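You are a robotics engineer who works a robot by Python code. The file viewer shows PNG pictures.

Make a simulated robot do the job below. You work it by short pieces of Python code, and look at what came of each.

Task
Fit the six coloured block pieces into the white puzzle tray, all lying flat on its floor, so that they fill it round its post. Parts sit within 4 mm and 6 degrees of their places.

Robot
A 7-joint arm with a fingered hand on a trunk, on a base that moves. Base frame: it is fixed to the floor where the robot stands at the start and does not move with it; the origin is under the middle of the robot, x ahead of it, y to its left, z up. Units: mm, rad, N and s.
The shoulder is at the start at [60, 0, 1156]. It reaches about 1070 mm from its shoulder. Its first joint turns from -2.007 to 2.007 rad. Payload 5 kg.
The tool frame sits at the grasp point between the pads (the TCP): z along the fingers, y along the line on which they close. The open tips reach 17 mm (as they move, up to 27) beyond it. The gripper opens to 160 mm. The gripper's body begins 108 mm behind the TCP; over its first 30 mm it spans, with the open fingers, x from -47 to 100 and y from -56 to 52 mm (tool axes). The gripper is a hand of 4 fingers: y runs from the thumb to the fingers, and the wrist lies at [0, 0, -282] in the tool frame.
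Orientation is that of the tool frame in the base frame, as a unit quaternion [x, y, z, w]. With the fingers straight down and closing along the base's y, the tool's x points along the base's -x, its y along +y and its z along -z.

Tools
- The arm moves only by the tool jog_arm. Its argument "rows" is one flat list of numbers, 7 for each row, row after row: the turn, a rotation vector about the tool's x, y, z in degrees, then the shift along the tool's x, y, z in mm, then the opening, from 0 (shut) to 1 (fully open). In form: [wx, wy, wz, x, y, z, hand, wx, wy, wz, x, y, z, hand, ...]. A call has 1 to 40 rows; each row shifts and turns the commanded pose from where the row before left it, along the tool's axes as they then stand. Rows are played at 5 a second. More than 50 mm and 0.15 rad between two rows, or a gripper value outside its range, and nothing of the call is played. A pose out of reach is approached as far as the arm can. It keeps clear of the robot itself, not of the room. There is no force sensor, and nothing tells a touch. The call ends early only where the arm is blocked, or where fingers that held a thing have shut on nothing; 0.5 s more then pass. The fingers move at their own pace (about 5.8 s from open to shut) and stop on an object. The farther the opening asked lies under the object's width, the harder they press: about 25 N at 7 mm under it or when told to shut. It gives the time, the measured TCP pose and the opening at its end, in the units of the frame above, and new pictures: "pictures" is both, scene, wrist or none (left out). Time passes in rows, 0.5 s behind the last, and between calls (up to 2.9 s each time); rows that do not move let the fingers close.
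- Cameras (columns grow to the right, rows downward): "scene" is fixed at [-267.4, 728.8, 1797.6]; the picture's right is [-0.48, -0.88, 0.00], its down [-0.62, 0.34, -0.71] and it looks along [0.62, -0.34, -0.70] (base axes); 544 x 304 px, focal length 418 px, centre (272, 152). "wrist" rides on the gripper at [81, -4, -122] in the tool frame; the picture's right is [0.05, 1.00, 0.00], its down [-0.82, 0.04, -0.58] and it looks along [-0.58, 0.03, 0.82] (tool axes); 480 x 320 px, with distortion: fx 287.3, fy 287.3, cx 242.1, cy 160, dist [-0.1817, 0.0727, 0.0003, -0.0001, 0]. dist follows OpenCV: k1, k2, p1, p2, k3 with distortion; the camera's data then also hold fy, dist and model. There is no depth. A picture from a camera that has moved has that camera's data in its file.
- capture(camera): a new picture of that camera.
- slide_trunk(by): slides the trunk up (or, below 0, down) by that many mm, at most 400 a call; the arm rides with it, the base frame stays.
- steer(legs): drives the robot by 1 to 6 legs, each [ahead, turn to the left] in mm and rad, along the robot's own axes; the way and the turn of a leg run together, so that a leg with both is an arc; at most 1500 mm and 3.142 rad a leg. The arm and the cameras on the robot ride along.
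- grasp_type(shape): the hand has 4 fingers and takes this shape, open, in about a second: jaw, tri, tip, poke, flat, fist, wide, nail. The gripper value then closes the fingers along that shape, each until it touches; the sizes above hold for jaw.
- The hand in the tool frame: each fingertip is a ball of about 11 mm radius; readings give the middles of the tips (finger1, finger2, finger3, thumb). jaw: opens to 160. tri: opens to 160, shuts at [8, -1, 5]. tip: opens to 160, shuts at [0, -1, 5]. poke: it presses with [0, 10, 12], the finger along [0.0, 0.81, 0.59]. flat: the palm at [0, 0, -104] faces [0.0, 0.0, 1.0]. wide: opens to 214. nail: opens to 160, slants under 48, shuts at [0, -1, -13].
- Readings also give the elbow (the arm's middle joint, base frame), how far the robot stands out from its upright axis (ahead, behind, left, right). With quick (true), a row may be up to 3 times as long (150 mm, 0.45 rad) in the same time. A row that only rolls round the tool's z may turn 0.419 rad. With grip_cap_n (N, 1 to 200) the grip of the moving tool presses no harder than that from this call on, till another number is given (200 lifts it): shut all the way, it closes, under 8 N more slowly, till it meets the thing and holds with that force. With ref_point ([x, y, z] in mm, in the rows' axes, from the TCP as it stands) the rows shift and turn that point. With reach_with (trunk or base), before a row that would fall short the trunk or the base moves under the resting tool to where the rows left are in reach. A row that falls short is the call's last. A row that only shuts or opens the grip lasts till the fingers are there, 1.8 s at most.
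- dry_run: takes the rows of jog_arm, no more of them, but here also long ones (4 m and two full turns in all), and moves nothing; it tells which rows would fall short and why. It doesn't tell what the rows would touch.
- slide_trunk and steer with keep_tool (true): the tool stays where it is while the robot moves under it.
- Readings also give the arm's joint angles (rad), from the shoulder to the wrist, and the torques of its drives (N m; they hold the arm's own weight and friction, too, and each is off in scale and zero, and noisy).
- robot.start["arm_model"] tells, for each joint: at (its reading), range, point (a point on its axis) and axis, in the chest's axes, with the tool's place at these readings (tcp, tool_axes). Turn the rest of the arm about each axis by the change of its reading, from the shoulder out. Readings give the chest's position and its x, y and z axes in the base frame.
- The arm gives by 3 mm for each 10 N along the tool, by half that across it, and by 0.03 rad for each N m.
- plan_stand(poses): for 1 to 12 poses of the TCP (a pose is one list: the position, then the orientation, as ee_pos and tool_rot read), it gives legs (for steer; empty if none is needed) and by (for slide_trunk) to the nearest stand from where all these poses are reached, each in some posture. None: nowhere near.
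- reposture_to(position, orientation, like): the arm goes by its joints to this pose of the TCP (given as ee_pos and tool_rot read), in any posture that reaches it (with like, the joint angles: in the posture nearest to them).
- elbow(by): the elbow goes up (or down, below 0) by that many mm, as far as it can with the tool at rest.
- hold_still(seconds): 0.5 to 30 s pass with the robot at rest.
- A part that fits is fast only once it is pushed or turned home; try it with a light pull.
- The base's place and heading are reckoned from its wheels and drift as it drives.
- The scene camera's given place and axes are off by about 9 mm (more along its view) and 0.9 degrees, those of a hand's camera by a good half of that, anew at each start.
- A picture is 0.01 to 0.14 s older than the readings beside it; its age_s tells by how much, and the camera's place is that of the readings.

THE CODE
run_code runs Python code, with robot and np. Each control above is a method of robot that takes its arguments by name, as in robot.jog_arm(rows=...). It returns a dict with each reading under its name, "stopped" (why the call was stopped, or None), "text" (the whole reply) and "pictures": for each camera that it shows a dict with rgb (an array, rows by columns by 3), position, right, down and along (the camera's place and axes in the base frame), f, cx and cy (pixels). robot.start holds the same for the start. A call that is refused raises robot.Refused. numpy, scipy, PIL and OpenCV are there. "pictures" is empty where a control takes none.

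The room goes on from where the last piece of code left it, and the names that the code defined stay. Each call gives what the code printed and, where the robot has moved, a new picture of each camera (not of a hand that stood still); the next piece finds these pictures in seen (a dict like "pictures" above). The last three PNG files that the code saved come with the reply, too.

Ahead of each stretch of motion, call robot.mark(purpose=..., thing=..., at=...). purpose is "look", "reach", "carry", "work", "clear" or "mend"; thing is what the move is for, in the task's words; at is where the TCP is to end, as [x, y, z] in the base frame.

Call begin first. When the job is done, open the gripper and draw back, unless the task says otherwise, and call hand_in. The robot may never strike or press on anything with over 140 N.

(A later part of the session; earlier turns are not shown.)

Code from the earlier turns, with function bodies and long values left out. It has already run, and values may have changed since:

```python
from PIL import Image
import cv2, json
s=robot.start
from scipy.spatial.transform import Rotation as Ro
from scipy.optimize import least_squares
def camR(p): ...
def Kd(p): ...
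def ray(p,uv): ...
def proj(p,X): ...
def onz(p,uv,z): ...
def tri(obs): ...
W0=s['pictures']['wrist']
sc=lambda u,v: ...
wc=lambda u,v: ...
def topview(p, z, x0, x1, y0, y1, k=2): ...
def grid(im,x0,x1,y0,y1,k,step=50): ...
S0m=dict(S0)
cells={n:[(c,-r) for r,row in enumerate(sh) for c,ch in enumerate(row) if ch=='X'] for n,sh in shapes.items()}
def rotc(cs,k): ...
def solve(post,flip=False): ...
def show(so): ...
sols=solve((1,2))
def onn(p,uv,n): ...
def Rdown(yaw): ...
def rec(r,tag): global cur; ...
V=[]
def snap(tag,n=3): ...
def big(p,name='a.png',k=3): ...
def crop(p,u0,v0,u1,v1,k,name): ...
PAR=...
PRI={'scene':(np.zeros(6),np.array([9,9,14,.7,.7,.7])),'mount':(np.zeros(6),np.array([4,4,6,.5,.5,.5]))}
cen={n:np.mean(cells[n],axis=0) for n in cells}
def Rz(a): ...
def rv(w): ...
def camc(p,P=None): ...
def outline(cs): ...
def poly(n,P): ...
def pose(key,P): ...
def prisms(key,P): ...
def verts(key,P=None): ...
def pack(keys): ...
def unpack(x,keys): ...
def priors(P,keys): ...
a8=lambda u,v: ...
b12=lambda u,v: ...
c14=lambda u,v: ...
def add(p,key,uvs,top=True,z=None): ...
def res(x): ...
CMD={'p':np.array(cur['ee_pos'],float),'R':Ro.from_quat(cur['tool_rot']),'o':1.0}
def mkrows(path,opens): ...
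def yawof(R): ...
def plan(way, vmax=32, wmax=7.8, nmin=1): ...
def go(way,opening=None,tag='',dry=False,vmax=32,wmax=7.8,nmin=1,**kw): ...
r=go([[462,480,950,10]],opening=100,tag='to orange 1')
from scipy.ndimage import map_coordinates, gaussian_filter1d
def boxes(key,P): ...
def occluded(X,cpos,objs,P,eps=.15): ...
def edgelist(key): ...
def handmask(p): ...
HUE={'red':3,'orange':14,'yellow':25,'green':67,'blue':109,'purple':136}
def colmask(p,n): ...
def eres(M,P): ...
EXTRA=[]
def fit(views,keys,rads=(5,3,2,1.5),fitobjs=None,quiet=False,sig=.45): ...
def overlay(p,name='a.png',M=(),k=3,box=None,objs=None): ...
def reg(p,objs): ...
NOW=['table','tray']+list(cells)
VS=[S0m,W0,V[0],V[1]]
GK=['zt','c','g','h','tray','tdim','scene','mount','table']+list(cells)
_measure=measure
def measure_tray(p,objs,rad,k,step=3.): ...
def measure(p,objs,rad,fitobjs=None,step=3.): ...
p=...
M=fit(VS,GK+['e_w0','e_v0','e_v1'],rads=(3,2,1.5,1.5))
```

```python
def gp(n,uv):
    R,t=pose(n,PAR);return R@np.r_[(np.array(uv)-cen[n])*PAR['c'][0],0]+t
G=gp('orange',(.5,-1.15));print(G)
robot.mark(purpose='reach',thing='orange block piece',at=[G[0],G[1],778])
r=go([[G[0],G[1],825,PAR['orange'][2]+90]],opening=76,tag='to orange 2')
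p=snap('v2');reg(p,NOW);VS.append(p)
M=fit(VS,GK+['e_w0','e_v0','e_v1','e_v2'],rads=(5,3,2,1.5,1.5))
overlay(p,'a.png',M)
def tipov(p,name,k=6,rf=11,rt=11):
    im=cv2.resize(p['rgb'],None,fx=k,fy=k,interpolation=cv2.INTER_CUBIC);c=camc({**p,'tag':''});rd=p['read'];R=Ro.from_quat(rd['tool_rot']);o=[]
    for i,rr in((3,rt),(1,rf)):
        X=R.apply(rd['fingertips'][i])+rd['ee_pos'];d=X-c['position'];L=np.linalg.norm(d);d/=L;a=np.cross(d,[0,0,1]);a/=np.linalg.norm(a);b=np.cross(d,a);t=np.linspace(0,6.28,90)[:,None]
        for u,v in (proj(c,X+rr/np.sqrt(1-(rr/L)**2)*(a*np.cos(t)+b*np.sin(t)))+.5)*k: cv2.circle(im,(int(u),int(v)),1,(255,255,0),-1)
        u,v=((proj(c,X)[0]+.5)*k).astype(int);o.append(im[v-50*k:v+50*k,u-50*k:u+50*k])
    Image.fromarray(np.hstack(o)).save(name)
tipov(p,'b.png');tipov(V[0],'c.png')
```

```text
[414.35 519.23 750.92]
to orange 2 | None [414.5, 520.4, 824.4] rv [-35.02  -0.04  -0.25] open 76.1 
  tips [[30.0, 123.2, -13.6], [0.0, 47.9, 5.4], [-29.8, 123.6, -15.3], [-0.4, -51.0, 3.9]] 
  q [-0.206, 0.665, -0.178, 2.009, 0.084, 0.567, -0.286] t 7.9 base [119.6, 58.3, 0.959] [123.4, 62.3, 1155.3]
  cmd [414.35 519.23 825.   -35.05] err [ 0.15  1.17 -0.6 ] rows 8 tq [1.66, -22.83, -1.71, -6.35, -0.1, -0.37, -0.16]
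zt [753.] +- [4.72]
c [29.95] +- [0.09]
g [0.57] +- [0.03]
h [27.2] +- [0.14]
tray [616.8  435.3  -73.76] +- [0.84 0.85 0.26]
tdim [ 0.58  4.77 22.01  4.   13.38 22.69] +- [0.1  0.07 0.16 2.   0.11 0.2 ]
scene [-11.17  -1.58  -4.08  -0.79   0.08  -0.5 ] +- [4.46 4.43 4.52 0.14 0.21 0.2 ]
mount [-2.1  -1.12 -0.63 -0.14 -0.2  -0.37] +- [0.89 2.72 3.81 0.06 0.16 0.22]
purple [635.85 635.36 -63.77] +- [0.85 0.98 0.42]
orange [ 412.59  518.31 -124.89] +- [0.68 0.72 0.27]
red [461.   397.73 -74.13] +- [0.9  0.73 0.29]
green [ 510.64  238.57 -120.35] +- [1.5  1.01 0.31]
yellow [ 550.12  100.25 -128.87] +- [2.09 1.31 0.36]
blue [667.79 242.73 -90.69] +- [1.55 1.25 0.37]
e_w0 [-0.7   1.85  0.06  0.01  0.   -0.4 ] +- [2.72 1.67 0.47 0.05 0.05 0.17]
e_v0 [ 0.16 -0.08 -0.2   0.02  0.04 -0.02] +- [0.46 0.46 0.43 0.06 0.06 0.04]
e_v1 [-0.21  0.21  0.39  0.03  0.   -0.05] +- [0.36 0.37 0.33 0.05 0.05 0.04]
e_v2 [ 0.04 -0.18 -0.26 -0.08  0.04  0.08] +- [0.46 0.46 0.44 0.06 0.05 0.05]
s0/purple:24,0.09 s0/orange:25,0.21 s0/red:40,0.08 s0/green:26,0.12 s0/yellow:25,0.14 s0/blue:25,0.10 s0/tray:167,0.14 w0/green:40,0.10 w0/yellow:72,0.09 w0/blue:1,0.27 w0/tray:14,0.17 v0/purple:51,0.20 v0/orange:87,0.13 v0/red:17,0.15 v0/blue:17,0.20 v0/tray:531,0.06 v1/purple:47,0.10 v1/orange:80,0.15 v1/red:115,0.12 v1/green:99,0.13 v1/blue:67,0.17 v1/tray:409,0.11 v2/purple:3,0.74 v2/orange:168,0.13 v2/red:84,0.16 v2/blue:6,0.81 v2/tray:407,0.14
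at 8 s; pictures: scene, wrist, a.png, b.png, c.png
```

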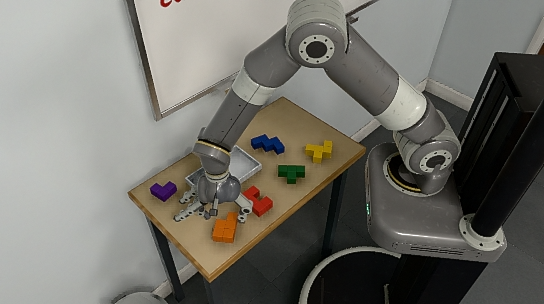

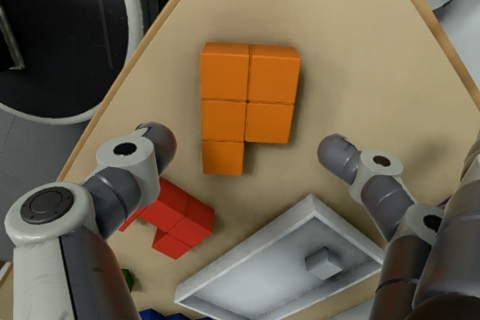

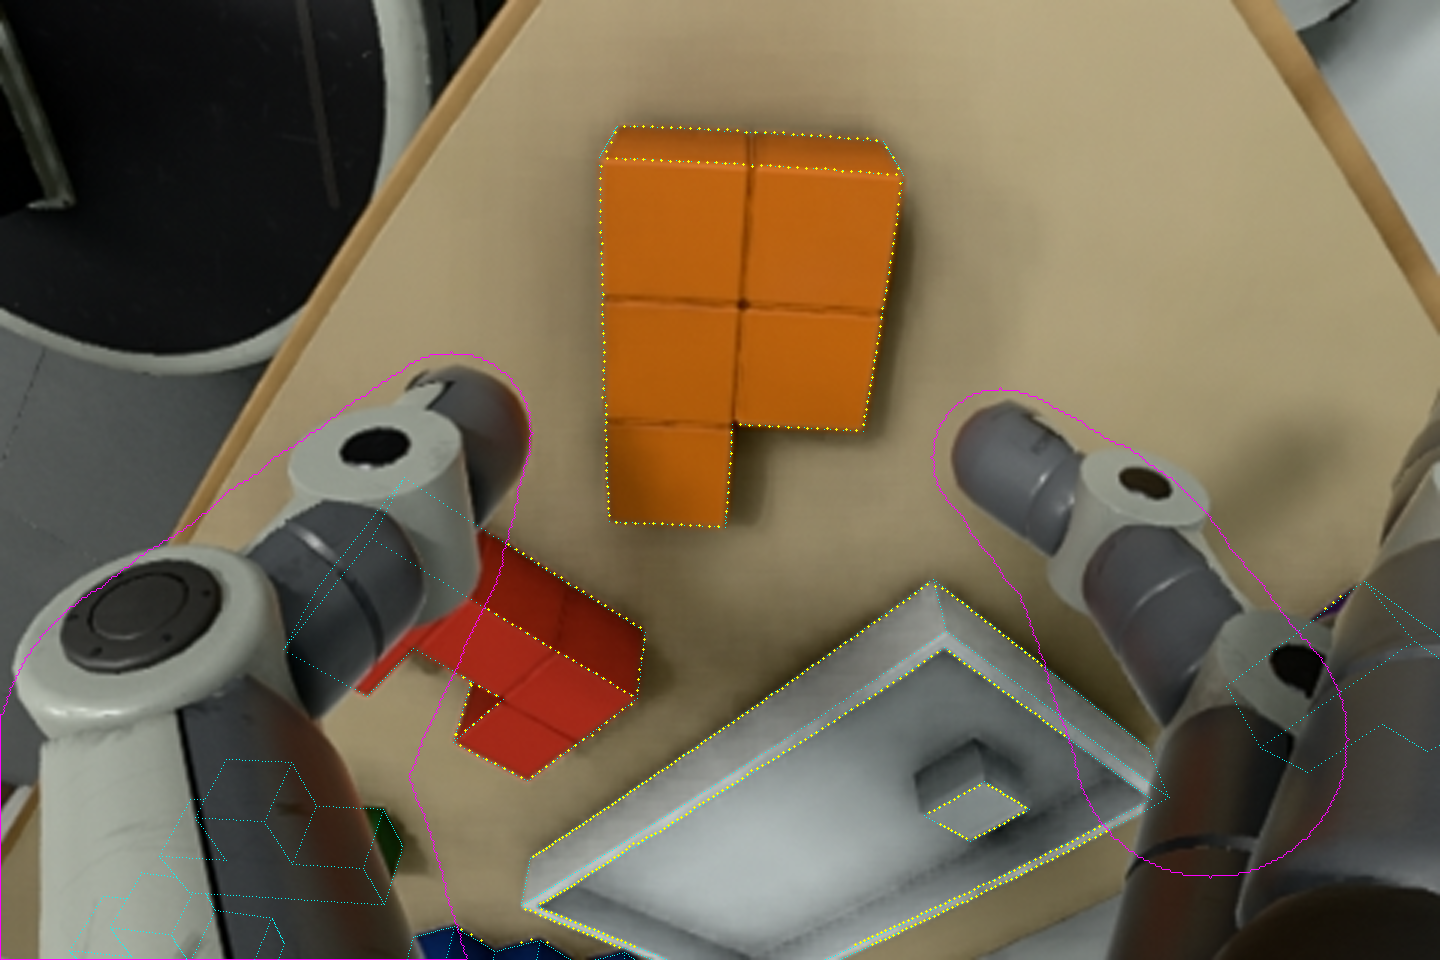

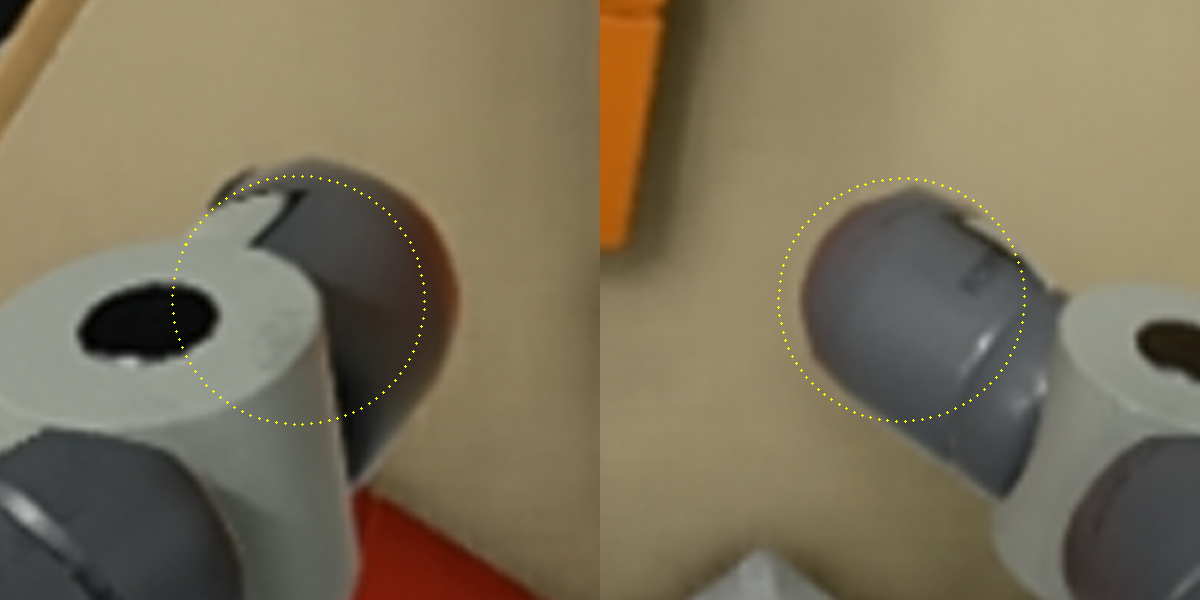

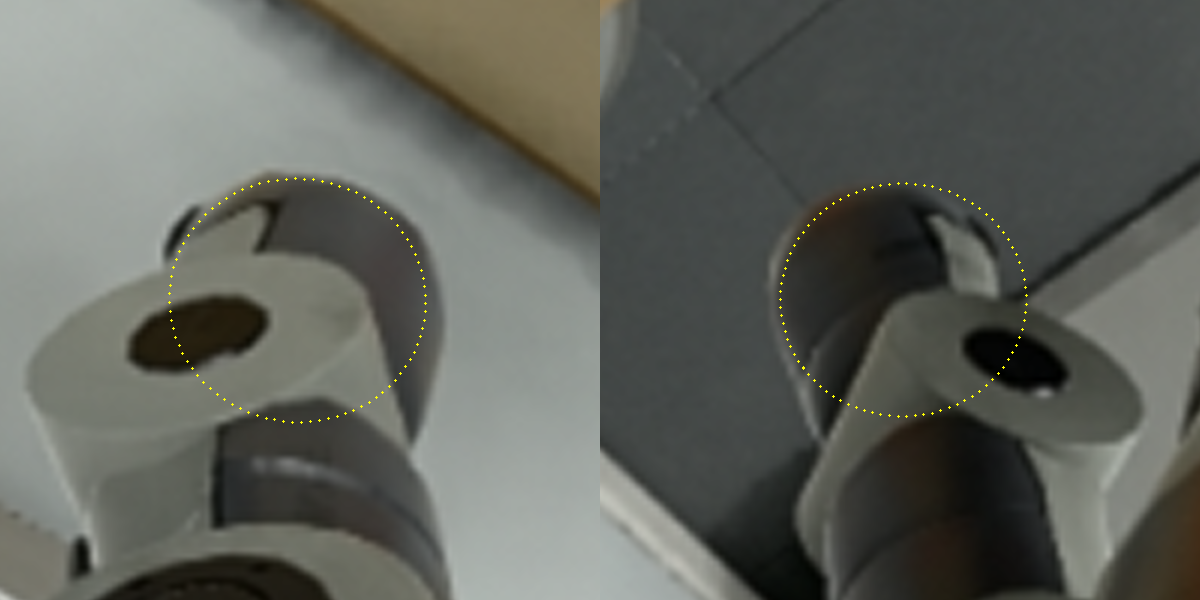

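```python
c2=camc(V[2]);Vx=verts('tray')
for hf in(2,3,4,5,6):
    X=Vx[16:20].copy();X[:,2]=PAR['zt'][0]+hf;print(hf,((proj(c2,X)+.5)*3).round().tolist())
def grip(opening,tag,n=1,**kw):
    r=robot.jog_arm(rows=[0,0,0,0,0,0,opening/160]*n,**kw);CMD['o']=opening/160;rec(r,tag);print('  err',np.array(r['ee_pos'])-CMD['p'],'tq',r['joint torques']);return r
G=gp('orange',(.5,-1.15))
r=go([[G[0],G[1]-.6,778.7,PAR['orange'][2]+90]],tag='down',vmax=22)
r=grip(48,'close',grip_cap_n=12)
p=snap('v3');reg(p,NOW);overlay(p,'a.png')
```

```text
2 [[973.0, 733.0], [916.0, 768.0], [960.0, 794.0], [1016.0, 762.0]]
3 [[974.0, 735.0], [916.0, 770.0], [960.0, 796.0], [1017.0, 764.0]]
4 [[974.0, 738.0], [917.0, 772.0], [961.0, 799.0], [1017.0, 767.0]]
5 [[975.0, 740.0], [917.0, 774.0], [961.0, 801.0], [1018.0, 769.0]]
6 [[975.0, 742.0], [917.0, 777.0], [962.0, 803.0], [1019.0, 771.0]]
down | None [416.0, 518.8, 777.6] rv [-34.91  -0.04  -0.25] open 76.1 
  tips [[30.0, 123.2, -13.6], [0.0, 47.9, 5.4], [-29.8, 123.6, -15.3], [-0.4, -51.0, 3.9]] 
  q [-0.173, 0.768, -0.143, 1.988, 0.129, 0.469, -0.283] t 9.2 base [119.6, 58.3, 0.959] [123.4, 62.5, 1155.3]
  cmd [415.53 519.31 778.7  -34.89] err [ 0.47 -0.51 -1.1 ] rows 5 tq [1.76, -23.73, -1.43, -5.93, 0.0, -0.36, -0.13]
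close | None [415.9, 518.6, 777.4] rv [-34.91  -0.04  -0.25] open 54.3 
  tips [[30.8, 106.0, 0.1], [-0.3, 37.3, 5.8], [-29.4, 109.8, -4.1], [-0.6, -40.2, 3.1]] 
  q [-0.173, 0.768, -0.143, 1.988, 0.129, 0.468, -0.283] t 10.5 base [119.6, 58.3, 0.959] [123.5, 62.5, 1155.2]
  err [ 0.37 -0.71 -1.3 ] tq [1.26, -23.86, -1.8, -5.84, -0.07, -0.28, -0.13]
at 10 s; pictures: scene, wrist, a.png
```

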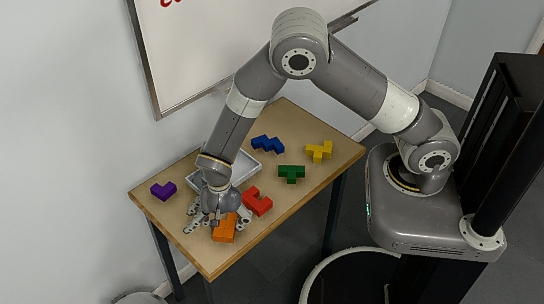

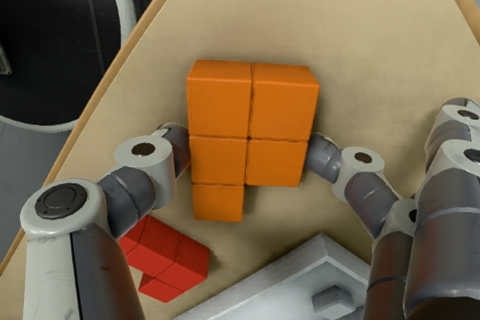

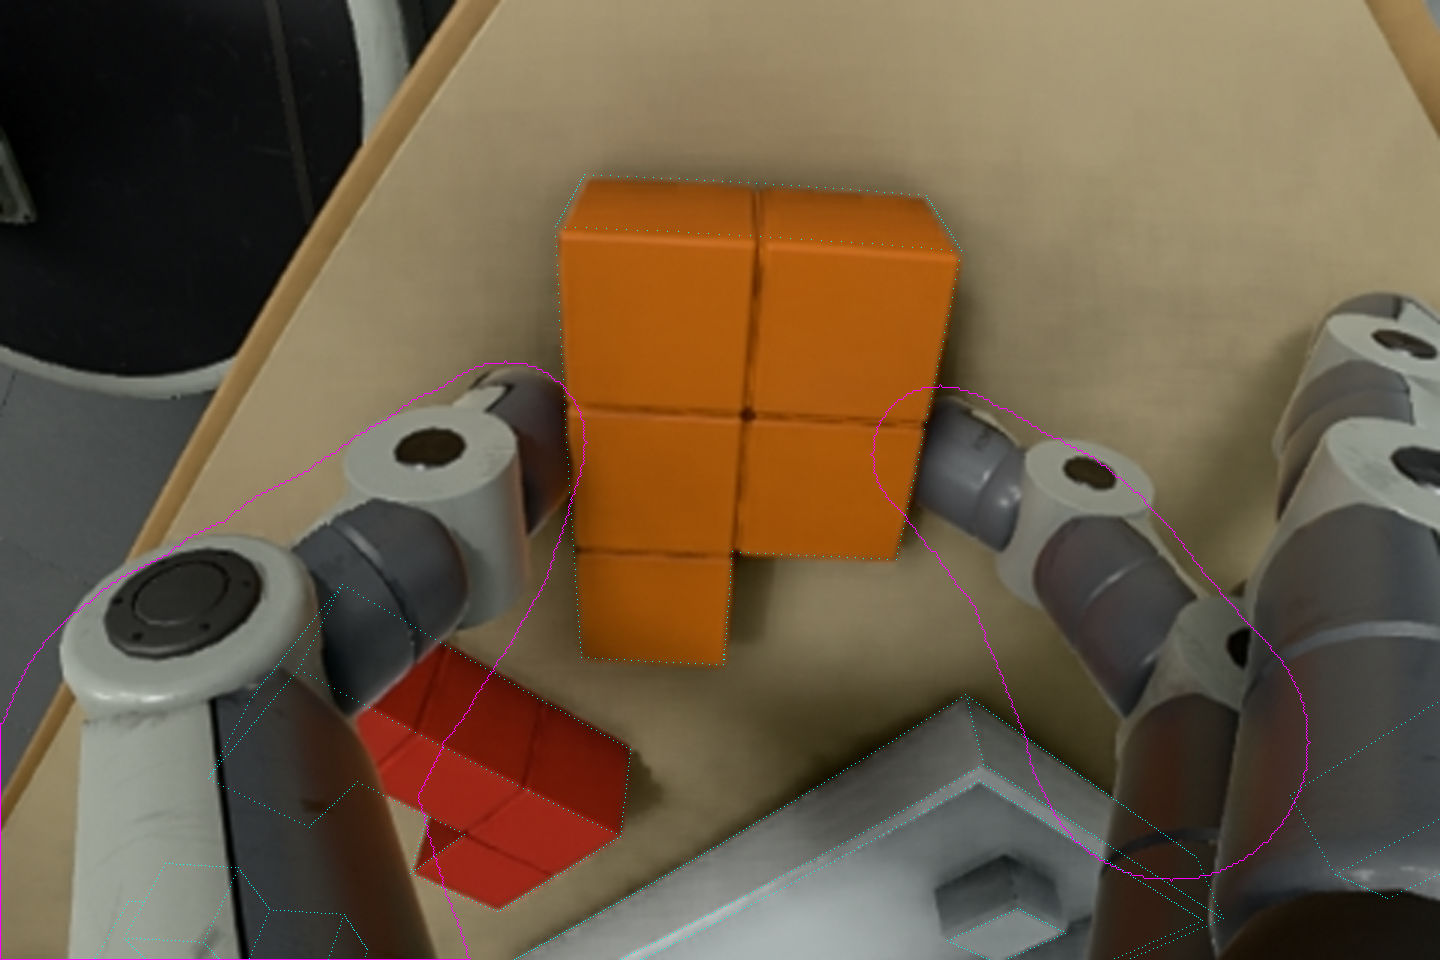

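```python
PAR['tdim'][3]=5;PRI['tdim']=(np.array([.6,4.7,22,5,13.8,22]),np.array([1,1,2,.1,1,1.]))
SOL=sols[0]
def target(n,du=0,dv=0,da=0,key='tray'):
    k,o,pl,_=SOL[n];m=np.mean(list(pl),axis=0);R,t=pose(key,PAR)
    X=R@np.r_[(m-[3,1.5])*PAR['c'][0]+[du,dv],0]+t
    return np.array([X[0],X[1],PAR[key][2]+(90*k if k<3 else -90)+da])
def tcpfor(now,tg,p,yaw):
    da=(tg[2]-now[2]+180)%360-180
    return np.r_[tg[:2]+Rz(da)[:2,:2]@(np.array(p[:2])-now[:2]),yaw+da]
T=tcpfor(PAR['orange'],target('orange',2.5,0),CMD['p'],CMD['yaw']);print(T)
robot.mark(purpose='carry',thing='orange block piece',at=[T[0],T[1],794])
x,y,z=CMD['p']
r=go([[x,y,z+50,CMD['yaw']],[T[0],T[1],z+52,T[2]],[T[0],T[1],z+31,T[2]]],tag='carry',vmax=26)
p=snap('v4')
def held(n,p,guess,z):
    k=n+':'+p['tag'];PAR[k]=np.r_[guess,z,0,0];reg(p,[o for o in NOW if o.split(':')[0]!=n]+[k]);return k
k=held('orange',p,target('orange',2.5,0),PAR['zt'][0]+31)
M=fit([p],[k,'e_v4'],rads=(8,5,3,2,1.5));overlay(p,'a.png',M);print(target('orange',2.5,0))
```

```text
[570.36 485.89 -73.76]
carry | None [572.9, 484.1, 809.1] rv [-73.49   0.07  -0.09] open 54.3 
  tips [[30.0, 101.8, 1.7], [-0.3, 37.3, 5.8], [-30.1, 94.3, 5.4], [-0.6, -40.2, 3.1]] 
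  q [-0.037, 0.836, -0.34, 1.751, 0.244, 0.735, -0.073] t 13.2 base [119.6, 58.3, 0.959] [123.5, 62.3, 1155.7]
  cmd [570.36 485.89 809.7  -73.76] err [ 2.54 -1.79 -0.6 ] rows 11 tq [0.77, -26.13, -3.88, -7.57, -0.01, -0.35, -0.09]
orange:v4 [ 568.92  487.23 -163.13  784.73   -0.15   -0.35] +- [0.13 0.08 0.08 0.14 0.12 0.27]
e_v4 [-0.63  2.19 -0.6  -0.16  0.09  0.02] +- [0.16 0.11 0.12 0.03 0.04 0.02]
v4/red:97,0.32 v4/green:14,0.44 v4/blue:79,0.75 v4/orange:v4:184,0.18 v4/tray:377,0.16
[ 567.44  486.95 -163.76]
at 13 s; pictures: scene, wrist, a.png
```

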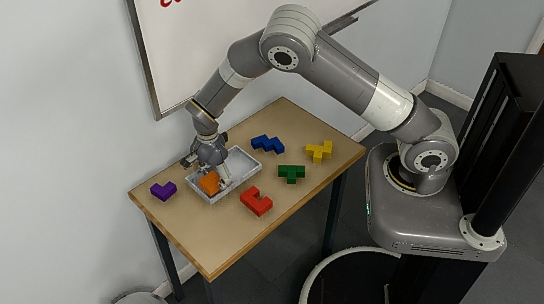

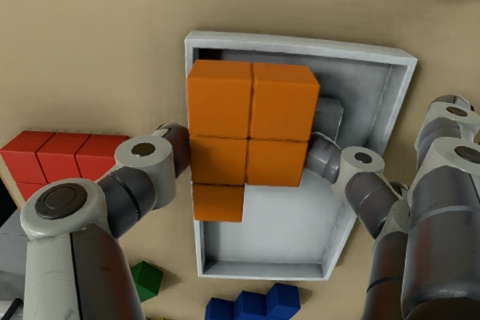

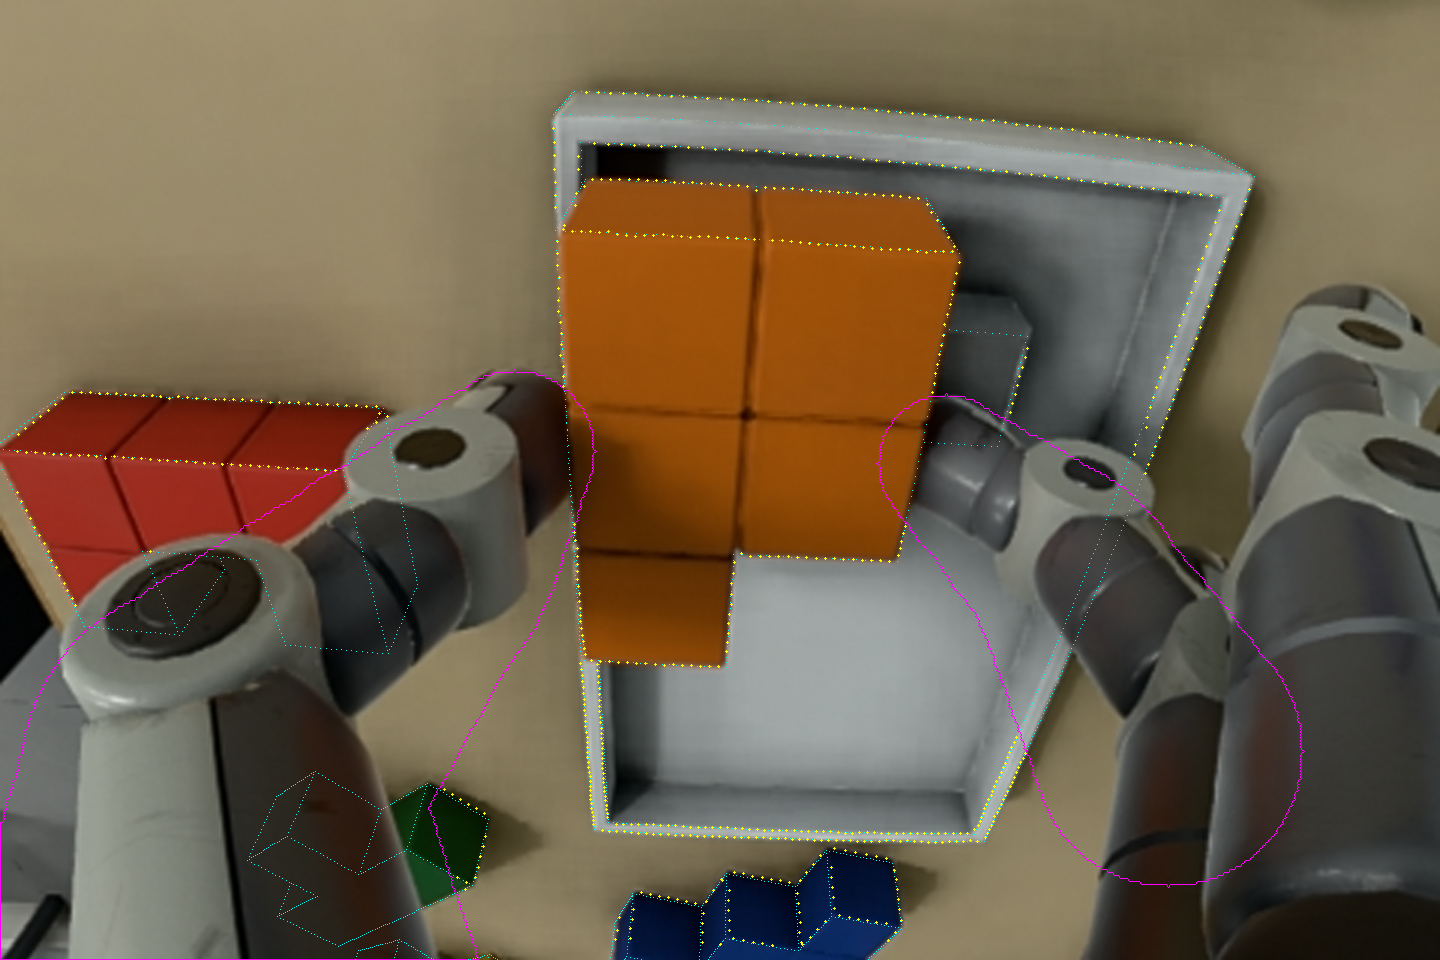

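```python
def orth(R): U,_,Vt=np.linalg.svd(R);return U@Vt
Rt0=Ro.from_quat(s['tool_rot']).as_matrix();MR=Rt0.T@orth(camR(W0));MT=Rt0.T@(W0['position']-s['ee_pos'])
def tcpof(p):
    R=orth(camR(p))@MR.T;return np.r_[p['position']-R@MT,(Ro.from_matrix(R)*Ro.from_quat([0,1,0,0]).inv()).as_euler('zyx',degrees=True)]
for p in V:print(p['tag'],tcpof(p),p['read']['ee_pos'])
print(tcpof(seen['wrist']))
p=snap('v5');print(tcpof(p), np.abs(p['rgb'].astype(float)-V[4]['rgb']).mean())
k=held('orange',p,PAR['orange:v4'][:3],784.7)
M=fit([p],[k,'e_v5'],rads=(8,5,3,2,1.5))
k3=held('orange',V[3],PAR['orange'],PAR['zt'][0]);fit([V[3]],[k3,'e_v3'],rads=(3,2,1.5))
VS+=[V[3],p]
M=fit(VS,GK+['e_'+q['tag'] for q in VS[1:]]+[k3,k],rads=(2,1.5,1.5))
print(target('orange',2.5,0))
```

```text
v0 [ 518.7   442.27 1077.88   54.98    0.14    0.07] [516.6, 441.4, 1078.8]
v1 [464.04 480.06 947.89   9.8    0.04  -0.18] [462.3, 479.8, 949.1]
v2 [415.66 520.73 824.87 -35.04   0.02  -0.11] [414.5, 520.4, 824.4]
v3 [417.32 519.03 777.25 -34.84   0.01  -0.09] [415.9, 518.6, 777.4]
v4 [573.36 483.6  809.56 -73.51   0.05   0.08] [572.9, 484.1, 809.1]
[573.36 483.6  809.56 -73.51   0.05   0.08]
[573.36 483.6  809.56 -73.51   0.05   0.08] 1.3498263888888888
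orange:v5 [ 568.93  487.22 -163.13  784.72   -0.16   -0.36] +- [0.13 0.08 0.08 0.14 0.12 0.27]
e_v5 [-0.63  2.19 -0.6  -0.16  0.09  0.02] +- [0.16 0.11 0.12 0.03 0.04 0.02]
v5/red:97,0.32 v5/green:14,0.45 v5/blue:79,0.79 v5/orange:v5:184,0.16 v5/tray:377,0.16
orange:v3 [ 412.46  517.76 -124.82  752.99   -0.36    0.45] +- [0.23 0.2  0.1  0.22 0.25 0.22]
e_v3 [-0.58  0.04  0.53 -0.12  0.11  0.09] +- [0.25 0.26 0.23 0.05 0.04 0.05]
v3/red:77,0.21 v3/orange:v3:185,0.16 v3/tray:172,0.15
zt [752.68] +- [4.65]
c [30.] +- [0.06]
g [0.59] +- [0.03]
h [27.47] +- [0.09]
tray [616.24 434.09 -74.15] +- [0.47 0.52 0.19]
tdim [ 0.67  4.6  22.55  5.   13.48 22.97] +- [0.08 0.05 0.11 0.1  0.1  0.15]
scene [-12.69  -0.72  -6.74  -0.78   0.22  -0.24] +- [4.01 4.38 4.04 0.14 0.18 0.15]
mount [-1.55 -2.12 -1.57 -0.22 -0.47 -0.14] +- [0.63 2.69 3.78 0.04 0.12 0.15]
purple [636.69 634.59 -64.14] +- [0.74 0.72 0.38]
orange [ 412.19  518.54 -125.26] +- [0.48 0.53 0.2 ]
red [459.98 397.41 -74.39] +- [0.47 0.46 0.2 ]
green [ 508.96  237.93 -120.63] +- [0.84 0.6  0.25]
yellow [ 547.67   99.37 -129.13] +- [1.29 0.78 0.32]
blue [666.44 241.33 -90.67] +- [0.9  0.77 0.28]
e_w0 [-3.68  1.64  0.09  0.01  0.01 -0.39] +- [2.06 1.2  0.47 0.05 0.05 0.16]
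e_v0 [-0.3  -0.06  0.14  0.05  0.09 -0.02] +- [0.44 0.44 0.41 0.06 0.06 0.04]
e_v1 [ 0.1   0.1   0.34  0.11  0.02 -0.02] +- [0.34 0.35 0.3  0.05 0.05 0.04]
e_v2 [ 0.53 -0.54 -0.42  0.    0.    0.06] +- [0.3  0.34 0.29 0.05 0.04 0.04]
e_v3 [-0.1  -0.18  0.48 -0.05  0.13  0.04] +- [0.35 0.36 0.35 0.05 0.05 0.05]
e_v5 [-0.19  0.61 -0.63 -0.16  0.08 -0.05] +- [0.42 0.44 0.3  0.05 0.05 0.04]
orange:v3 [ 411.97  518.08 -125.19  752.73   -0.35    0.31] +- [0.55 0.56 0.21 4.65 0.25 0.22]
orange:v5 [ 568.82  486.5  -163.55  784.57   -0.3    -0.37] +- [0.44 0.47 0.2  4.64 0.13 0.27]
s0/purple:24,0.09 s0/orange:25,0.18 s0/red:39,0.08 s0/green:26,0.12 s0/yellow:25,0.17 s0/blue:25,0.09 s0/tray:167,0.15 w0/green:40,0.06 w0/yellow:71,0.10 w0/blue:1,0.11 w0/tray:16,0.20 v0/purple:51,0.20 v0/orange:87,0.13 v0/red:17,0.16 v0/blue:18,0.37 v0/tray:531,0.07 v1/purple:47,0.10 v1/orange:79,0.17 v1/red:115,0.13 v1/green:99,0.13 v1/blue:69,0.20 v1/tray:422,0.13 v2/purple:3,0.63 v2/orange:168,0.13 v2/red:82,0.15 v2/blue:6,0.40 v2/tray:407,0.21 v3/red:76,0.27 v3/orange:v3:184,0.16 v3/tray:166,0.20 v5/red:98,0.22 v5/green:12,0.33 v5/blue:79,0.25 v5/orange:v5:184,0.16 v5/tray:380,0.16
[ 567.16  486.15 -164.15]
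at 13 s; pictures: none, as the robot has not moved
```

```python
for k_ in PRI:
    if k_.startswith('e_v'): PRI[k_]=(np.zeros(6),np.array([.6,.6,.6,.1,.1,.1]))
def reg(p,objs):
    p['objs']=list(objs);k='e_'+p['tag']
    if 'dist' in p and k not in PAR: PAR[k]=np.zeros(6);PRI[k]=(np.zeros(6),np.array([.6,.6,.6,.1,.1,.1]))
def intray(k):
    n=k.split(':')[0];tg=target(n);R,t=pose('tray',PAR);d=R[:2,:2].T@(PAR[k][:2]-tg[:2])
    return np.r_[d,(PAR[k][2]-tg[2]+180)%180-180]
def clear(k):
    R,t=pose('tray',PAR);L=lambda key:((verts(key)-t)@R)[:,:2];A=L(k);A=A[len(A)//2:];T=L('tray');o={}
    o.update(left=A[:,0].min()-T[4:12,0][4:].min(),right=T[8:12,0].max()-A[:,0].max(),near=A[:,1].min()-T[8:12,1].min(),far=T[8:12,1].max()-A[:,1].max())
    oth={'post':T[16:20]};oth.update({q.split(':')[0]:L(q)[:len(L(q))//2] for q in NOW if q.endswith(':in') and q.split(':')[0]!=k.split(':')[0]})
    for nm,B in oth.items():
        for i in range(len(A)):
            a0,a1=A[i],A[(i+1)%len(A)];l=np.linalg.norm(a1-a0);d=(a1-a0)/l;nn=np.array([d[1],-d[0]])
            for j in range(len(B)):
                b0,b1=B[j],B[(j+1)%len(B)]
                if (b1-b0)@d>-10: continue
                s0,s1=(b1-a0)@d,(b0-a0)@d;lo,hi=max(0,s0),min(l,s1)
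                if hi-lo<8: continue
                gp_=np.interp([lo,hi],[s0,s1],[(b1-a0)@nn,(b0-a0)@nn]).min()
                if abs(gp_)<12: key=nm+('+u' if nn[0]>.7 else '-u' if nn[0]<-.7 else '+v' if nn[1]>0 else '-v');o[key]=min(o.get(key,99),gp_)
    return {a:round(float(b),2) for a,b in o.items() if b<12}
HELD={}
def look_held(n,name='a.png',rads=(5,3,2,1.5)):
    p=snap('v%d'%len(V));p0,k0=HELD['last'];a,b=tcpof(p0),tcpof(p);da=b[3]-a[3]
    g=np.r_[b[:2]+Rz(da)[:2,:2]@(PAR[k0][:2]-a[:2]),PAR[k0][2]+da];z0=PAR[k0][3] if len(PAR[k0])==6 else PAR['zt'][0]
    k=held(n,p,g,z0+b[2]-a[2]);M=fit([p],[k,'e_'+p['tag']],rads=rads);overlay(p,name,M);HELD['last']=(p,k)
    print('  in tray du,dv,da',intray(k),'bottom over table',round(PAR[k][3]-PAR['zt'][0],1),'tilt',PAR[k][4:],clear(k));return k
def nudge(k,du,dv,zb,da=0,gain=1,**kw):
    n=k.split(':')[0];pc=np.array(cur['ee_pos']);T=tcpfor(PAR[k],target(n,du,dv,da),pc,0)
    return go([[*(CMD['p'][:2]+gain*(T[:2]-pc[:2])),CMD['p'][2]+zb-(PAR[k][3]-PAR['zt'][0]),CMD['yaw']+gain*T[2]]],tag='nudge',**{'nmin':2,**kw})
HELD['last']=(V[5],'orange:v5');print(intray('orange:v5'),clear('orange:v5'))
nudge('orange:v5',2,0.2,25.5)
k=look_held('orange')
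```

```text
[   2.62    1.69 -179.4 ] {'left': 3.54, 'near': 2.54, 'post+v': 0.24}
nudge | None [568.4, 485.0, 803.1] rv [-74.47  -0.02  -0.16] open 54.3 
  tips [[30.0, 101.8, 1.7], [-0.3, 37.3, 5.8], [-30.1, 94.3, 5.4], [-0.6, -40.2, 3.1]] 
  q [-0.042, 0.848, -0.339, 1.752, 0.257, 0.721, -0.054] t 13.9 base [119.6, 58.3, 0.959] [123.5, 62.5, 1155.7]
  cmd [568.73 486.03 803.32 -74.36] err [-0.33 -1.03 -0.22] rows 2 tq [0.99, -26.44, -4.63, -7.77, -0.07, -0.19, -0.09]
orange:v6 [ 565.99  487.01 -164.83  777.48   -0.54    0.05] +- [0.13 0.08 0.08 0.14 0.12 0.27]
e_v6 [ 0.37 -0.07 -1.4  -0.1   0.13  0.  ] +- [0.17 0.11 0.12 0.03 0.04 0.02]
v6/red:82,0.21 v6/green:28,0.40 v6/blue:59,0.44 v6/orange:v6:187,0.16 v6/tray:376,0.17
  in tray du,dv,da [ 1.35 -0.89 -0.68] bottom over table 24.8 tilt [-0.54  0.05] {'left': 2.3, 'near': -0.23, 'post+v': 2.89}
at 14 s; pictures: scene, wrist, a.png
```

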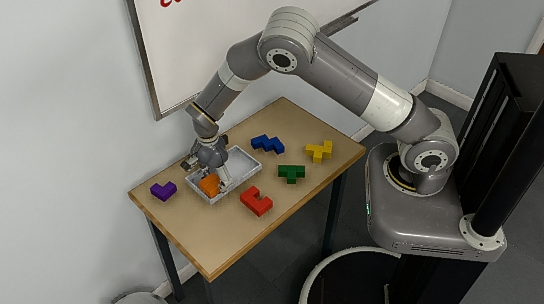

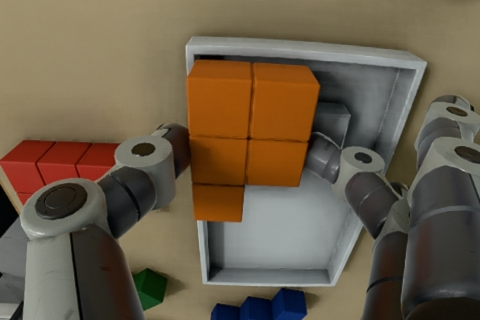

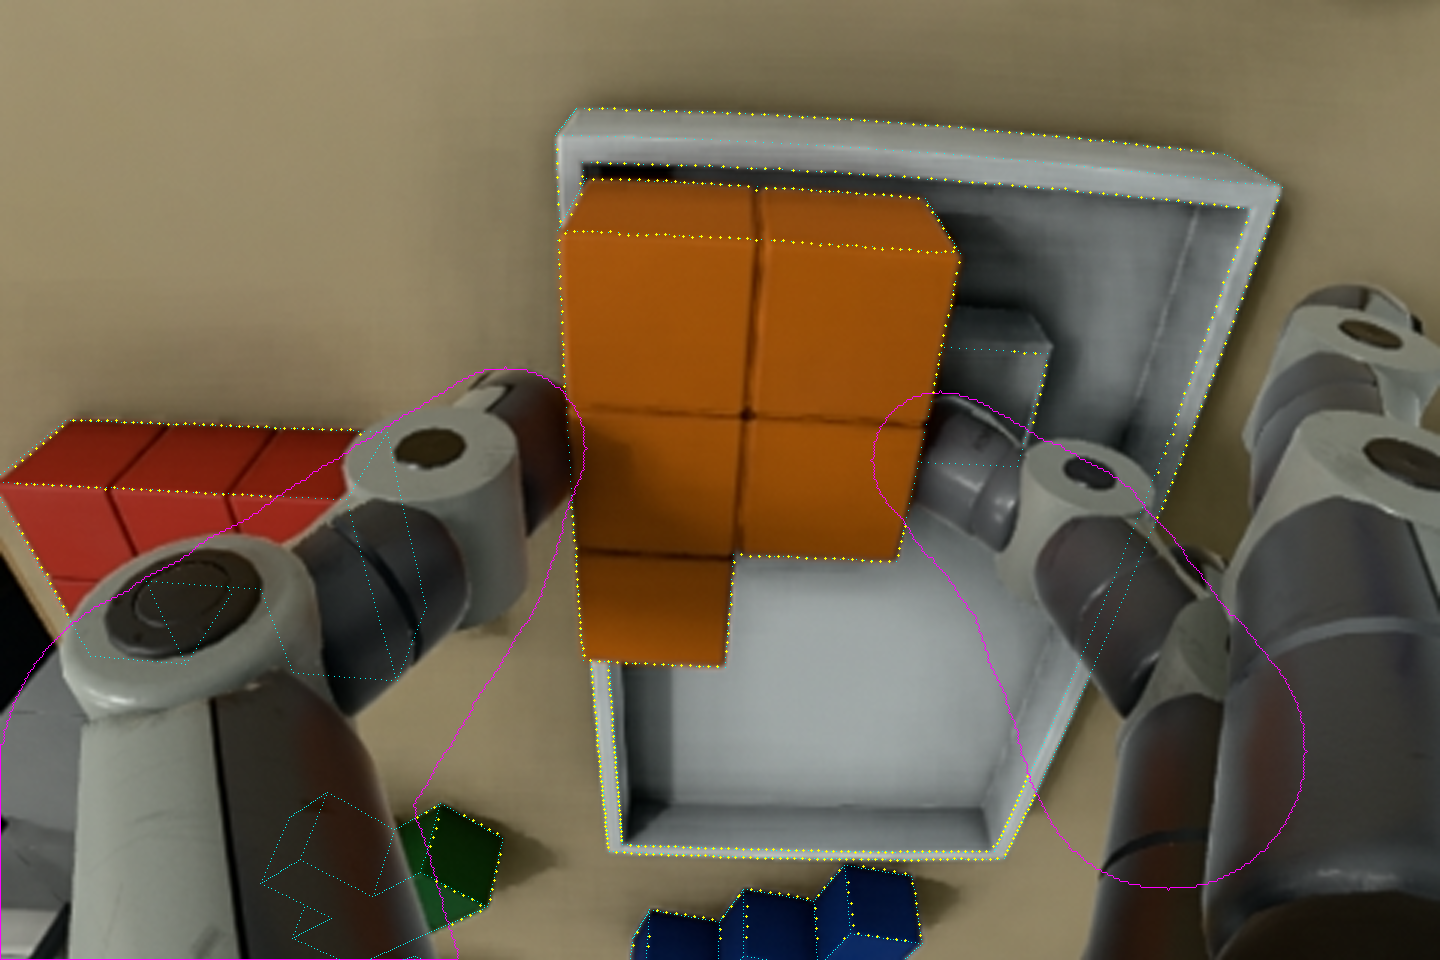

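```python
def intray(k):
    n=k.split(':')[0];tg=target(n);R,t=pose('tray',PAR);d=R[:2,:2].T@(PAR[k][:2]-tg[:2])
    return np.r_[d,(PAR[k][2]-tg[2]+180)%360-180]
nudge(k,1.3,0.2,24,gain=.7)
k=look_held('orange')
```

```text
nudge | None [570.1, 484.2, 802.7] rv [-73.99   0.23  -0.11] open 54.3 
  tips [[30.0, 101.8, 1.7], [-0.3, 37.3, 5.8], [-30.1, 94.3, 5.4], [-0.6, -40.2, 3.1]] 
  q [-0.038, 0.848, -0.337, 1.751, 0.253, 0.721, -0.063] t 14.4 base [119.6, 58.3, 0.959] [123.7, 62.4, 1155.7]
  cmd [569.47 486.3  802.51 -73.89] err [ 0.63 -2.1   0.19] rows 2 tq [1.42, -26.12, -3.82, -8.01, -0.13, -0.23, -0.15]
orange:v7 [ 567.18  486.47 -164.2   777.08   -0.5    -0.16] +- [0.13 0.08 0.08 0.13 0.12 0.27]
e_v7 [-0.49  0.88  0.38 -0.1   0.1  -0.18] +- [0.17 0.11 0.11 0.03 0.04 0.02]
v7/red:83,0.20 v7/green:22,0.35 v7/blue:59,0.35 v7/orange:v7:184,0.15 v7/tray:381,0.16
  in tray du,dv,da [ 2.2   0.11 -0.05] bottom over table 24.4 tilt [-0.5  -0.16] {'left': 3.43, 'near': 1.31, 'post+v': 1.99}
at 14 s; pictures: scene, wrist, a.png
```

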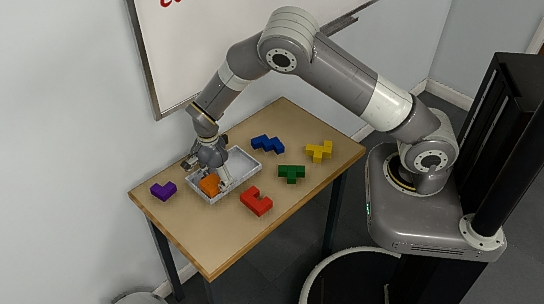

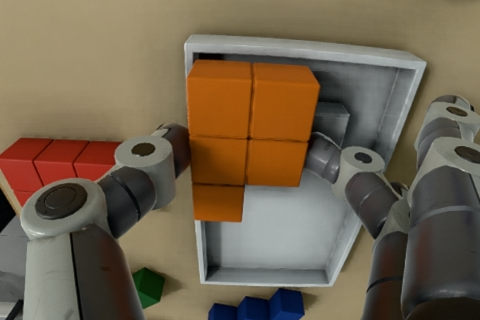

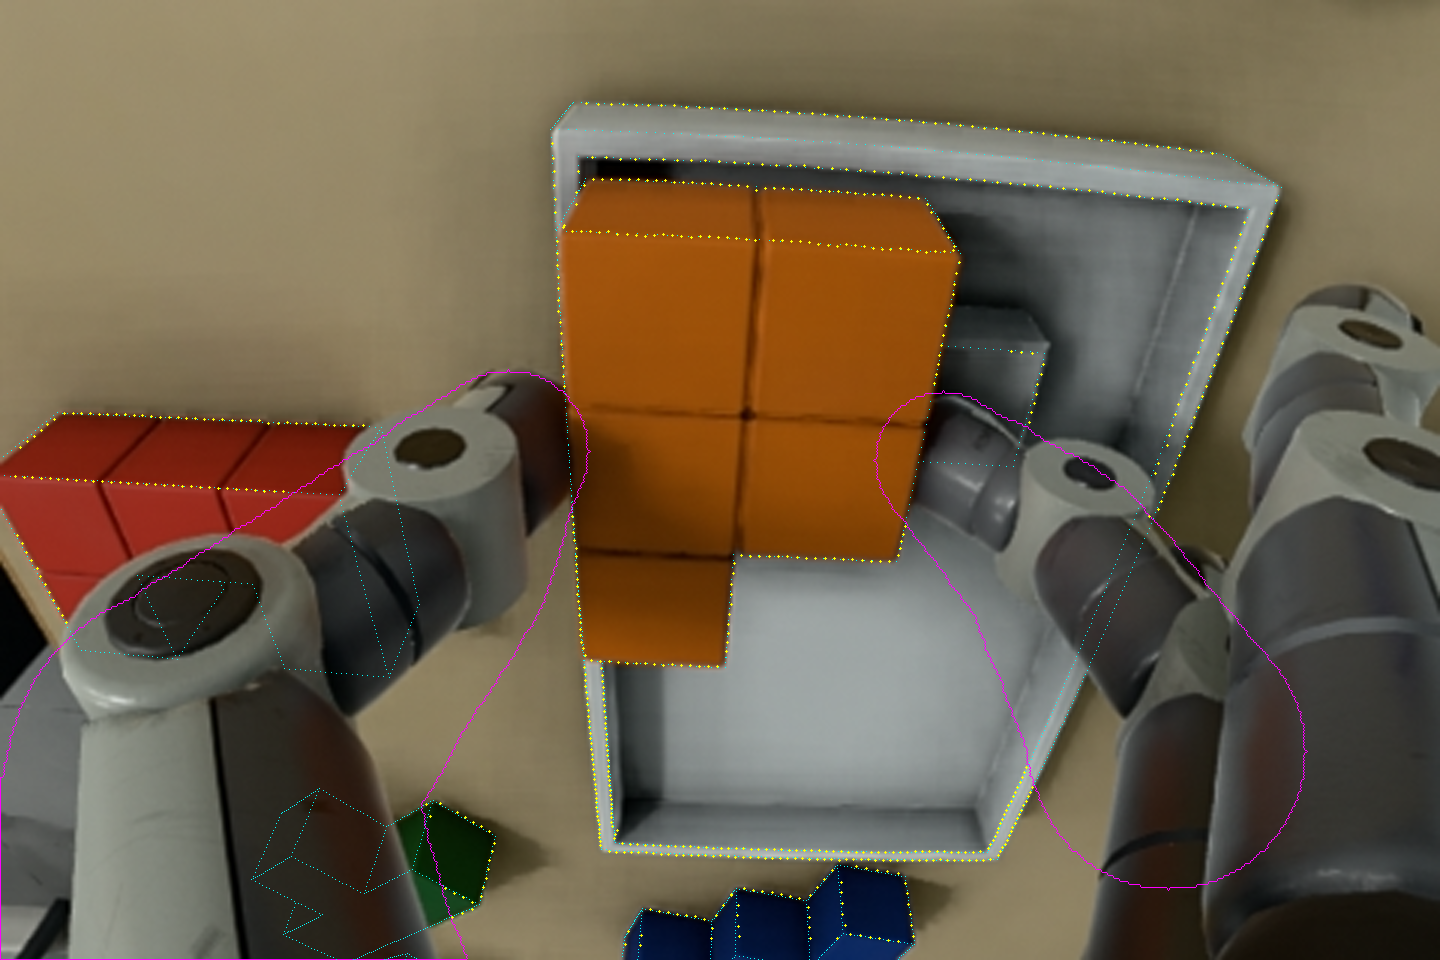

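```python
def uvw(du,dv): return Rz(PAR['tray'][2])[:2,:2]@np.array([du,dv])
def rowsto(Q,tag,opening=None,**kw):
    Q=np.array(Q,float);path=[(q[:3],Rdown(q[3])) for q in Q];o=CMD['o'] if opening is None else opening/160
    r=robot.jog_arm(rows=mkrows(path,[o]*len(path)),**kw);CMD.update(p=Q[-1,:3].copy(),R=path[-1][1],o=o,yaw=Q[-1,3]);r['cmd']=Q[-1].copy()
    rec(r,tag);print('  cmd',Q[-1],'err',np.array(r['ee_pos'])-CMD['p'],'tq',r['joint torques']);return r
def rel(steps,tag,**kw):
    return rowsto([[*(CMD['p'][:2]+uvw(a,b)),CMD['p'][2]+dz,CMD['yaw']+da] for a,b,dz,da in steps],tag,**kw)
rel([(0,0,-2.5,0),(0,0,-5,0),(-1.2,-.2,-7.5,0),(-2.4,-.4,-9.3,0)],'insert')
k=look_held('orange')
```

```text
insert | None [569.7, 487.8, 795.2] rv [-74.15  -0.16   0.02] open 54.7 
  tips [[30.0, 101.8, 1.7], [-0.3, 37.3, 5.8], [-30.1, 94.3, 5.4], [-0.6, -40.2, 3.1]] 
  q [-0.04, 0.864, -0.332, 1.744, 0.264, 0.705, -0.056] t 15.5 base [119.6, 58.3, 0.959] [123.3, 62.1, 1155.8]
  cmd [568.43 488.5  793.21 -73.89] err [ 1.27 -0.7   1.99] tq [0.22, -24.75, -3.0, -6.33, 0.18, -0.13, -0.08]
orange:v8 [ 566.34  489.54 -164.14  770.19   -0.6    -0.28] +- [0.15 0.17 0.1  0.21 0.17 0.28]
e_v8 [ 0.68 -0.17 -0.65 -0.07  0.05 -0.16] +- [0.18 0.12 0.12 0.04 0.04 0.03]
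v8/red:73,0.20 v8/green:13,0.42 v8/blue:43,0.41 v8/orange:v8:135,0.11 v8/tray:360,0.20
  in tray du,dv,da [-0.98  0.14  0.01] bottom over table 17.5 tilt [-0.6  -0.28] {'left': 0.27, 'near': 1.39, 'post+v': 1.97}
at 15 s; pictures: scene, wrist, a.png
```

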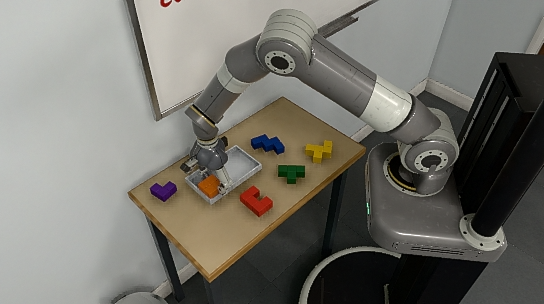

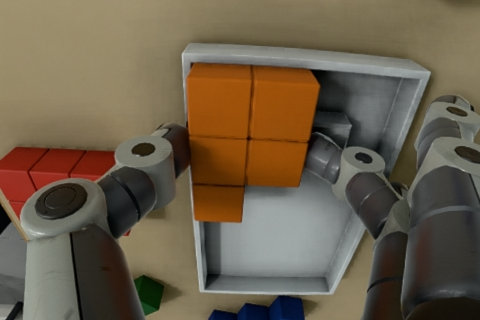

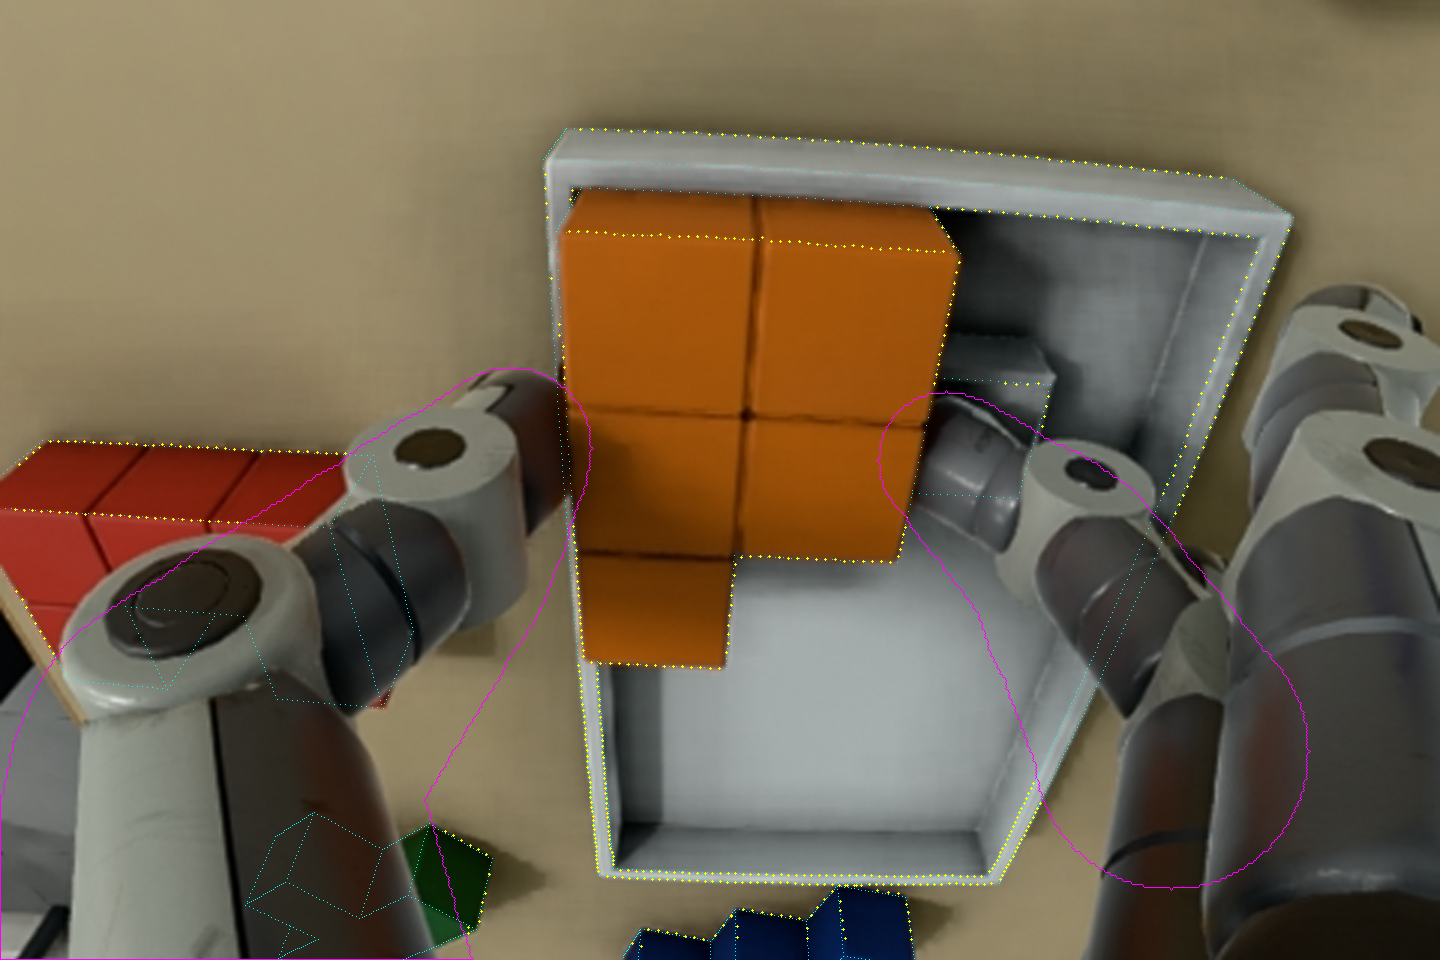

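```python
robot.mark(purpose='clear',thing='orange block piece',at=[*CMD['p'][:2],840])
grip(66,'release')
p=snap('v%d'%len(V));k2=held('orange',p,PAR[k][:3],PAR['zt'][0]+5);M=fit([p],[k2,'e_'+p['tag']],rads=(6,4,2,1.5));overlay(p,'a.png',M)
print(intray(k2),PAR[k2][3]-PAR['zt'][0],clear(k2))
```

```text
release | None [568.8, 487.5, 794.4] rv [-74.15  -0.07   0.09] open 64.6 
  tips [[30.4, 105.6, -0.1], [0.3, 42.2, 6.9], [-30.0, 100.2, 2.1], [0.0, -45.7, 4.8]] 
  q [-0.04, 0.864, -0.332, 1.747, 0.264, 0.705, -0.054] t 16.7 base [119.6, 58.3, 0.959] [123.2, 62.2, 1155.7]
  err [ 0.37 -1.    1.19] tq [1.58, -24.87, -4.16, -6.71, -0.08, -0.58, -0.09]
orange:v9 [ 567.54  491.32 -162.95  760.91   -3.06   -6.49] +- [0.16 0.17 0.1  0.2  0.21 0.41]
e_v9 [ 1.19  0.73 -0.76  0.05  0.06 -0.14] +- [0.14 0.11 0.11 0.03 0.03 0.02]
v9/red:65,0.19 v9/green:13,0.47 v9/blue:40,0.45 v9/orange:v9:140,0.25 v9/tray:400,0.16
[-2.36  1.78  1.19] 8.2309144343252 {'left': -1.77, 'near': 2.51, 'post+v': 0.13}
at 17 s; pictures: scene, wrist, a.png
```

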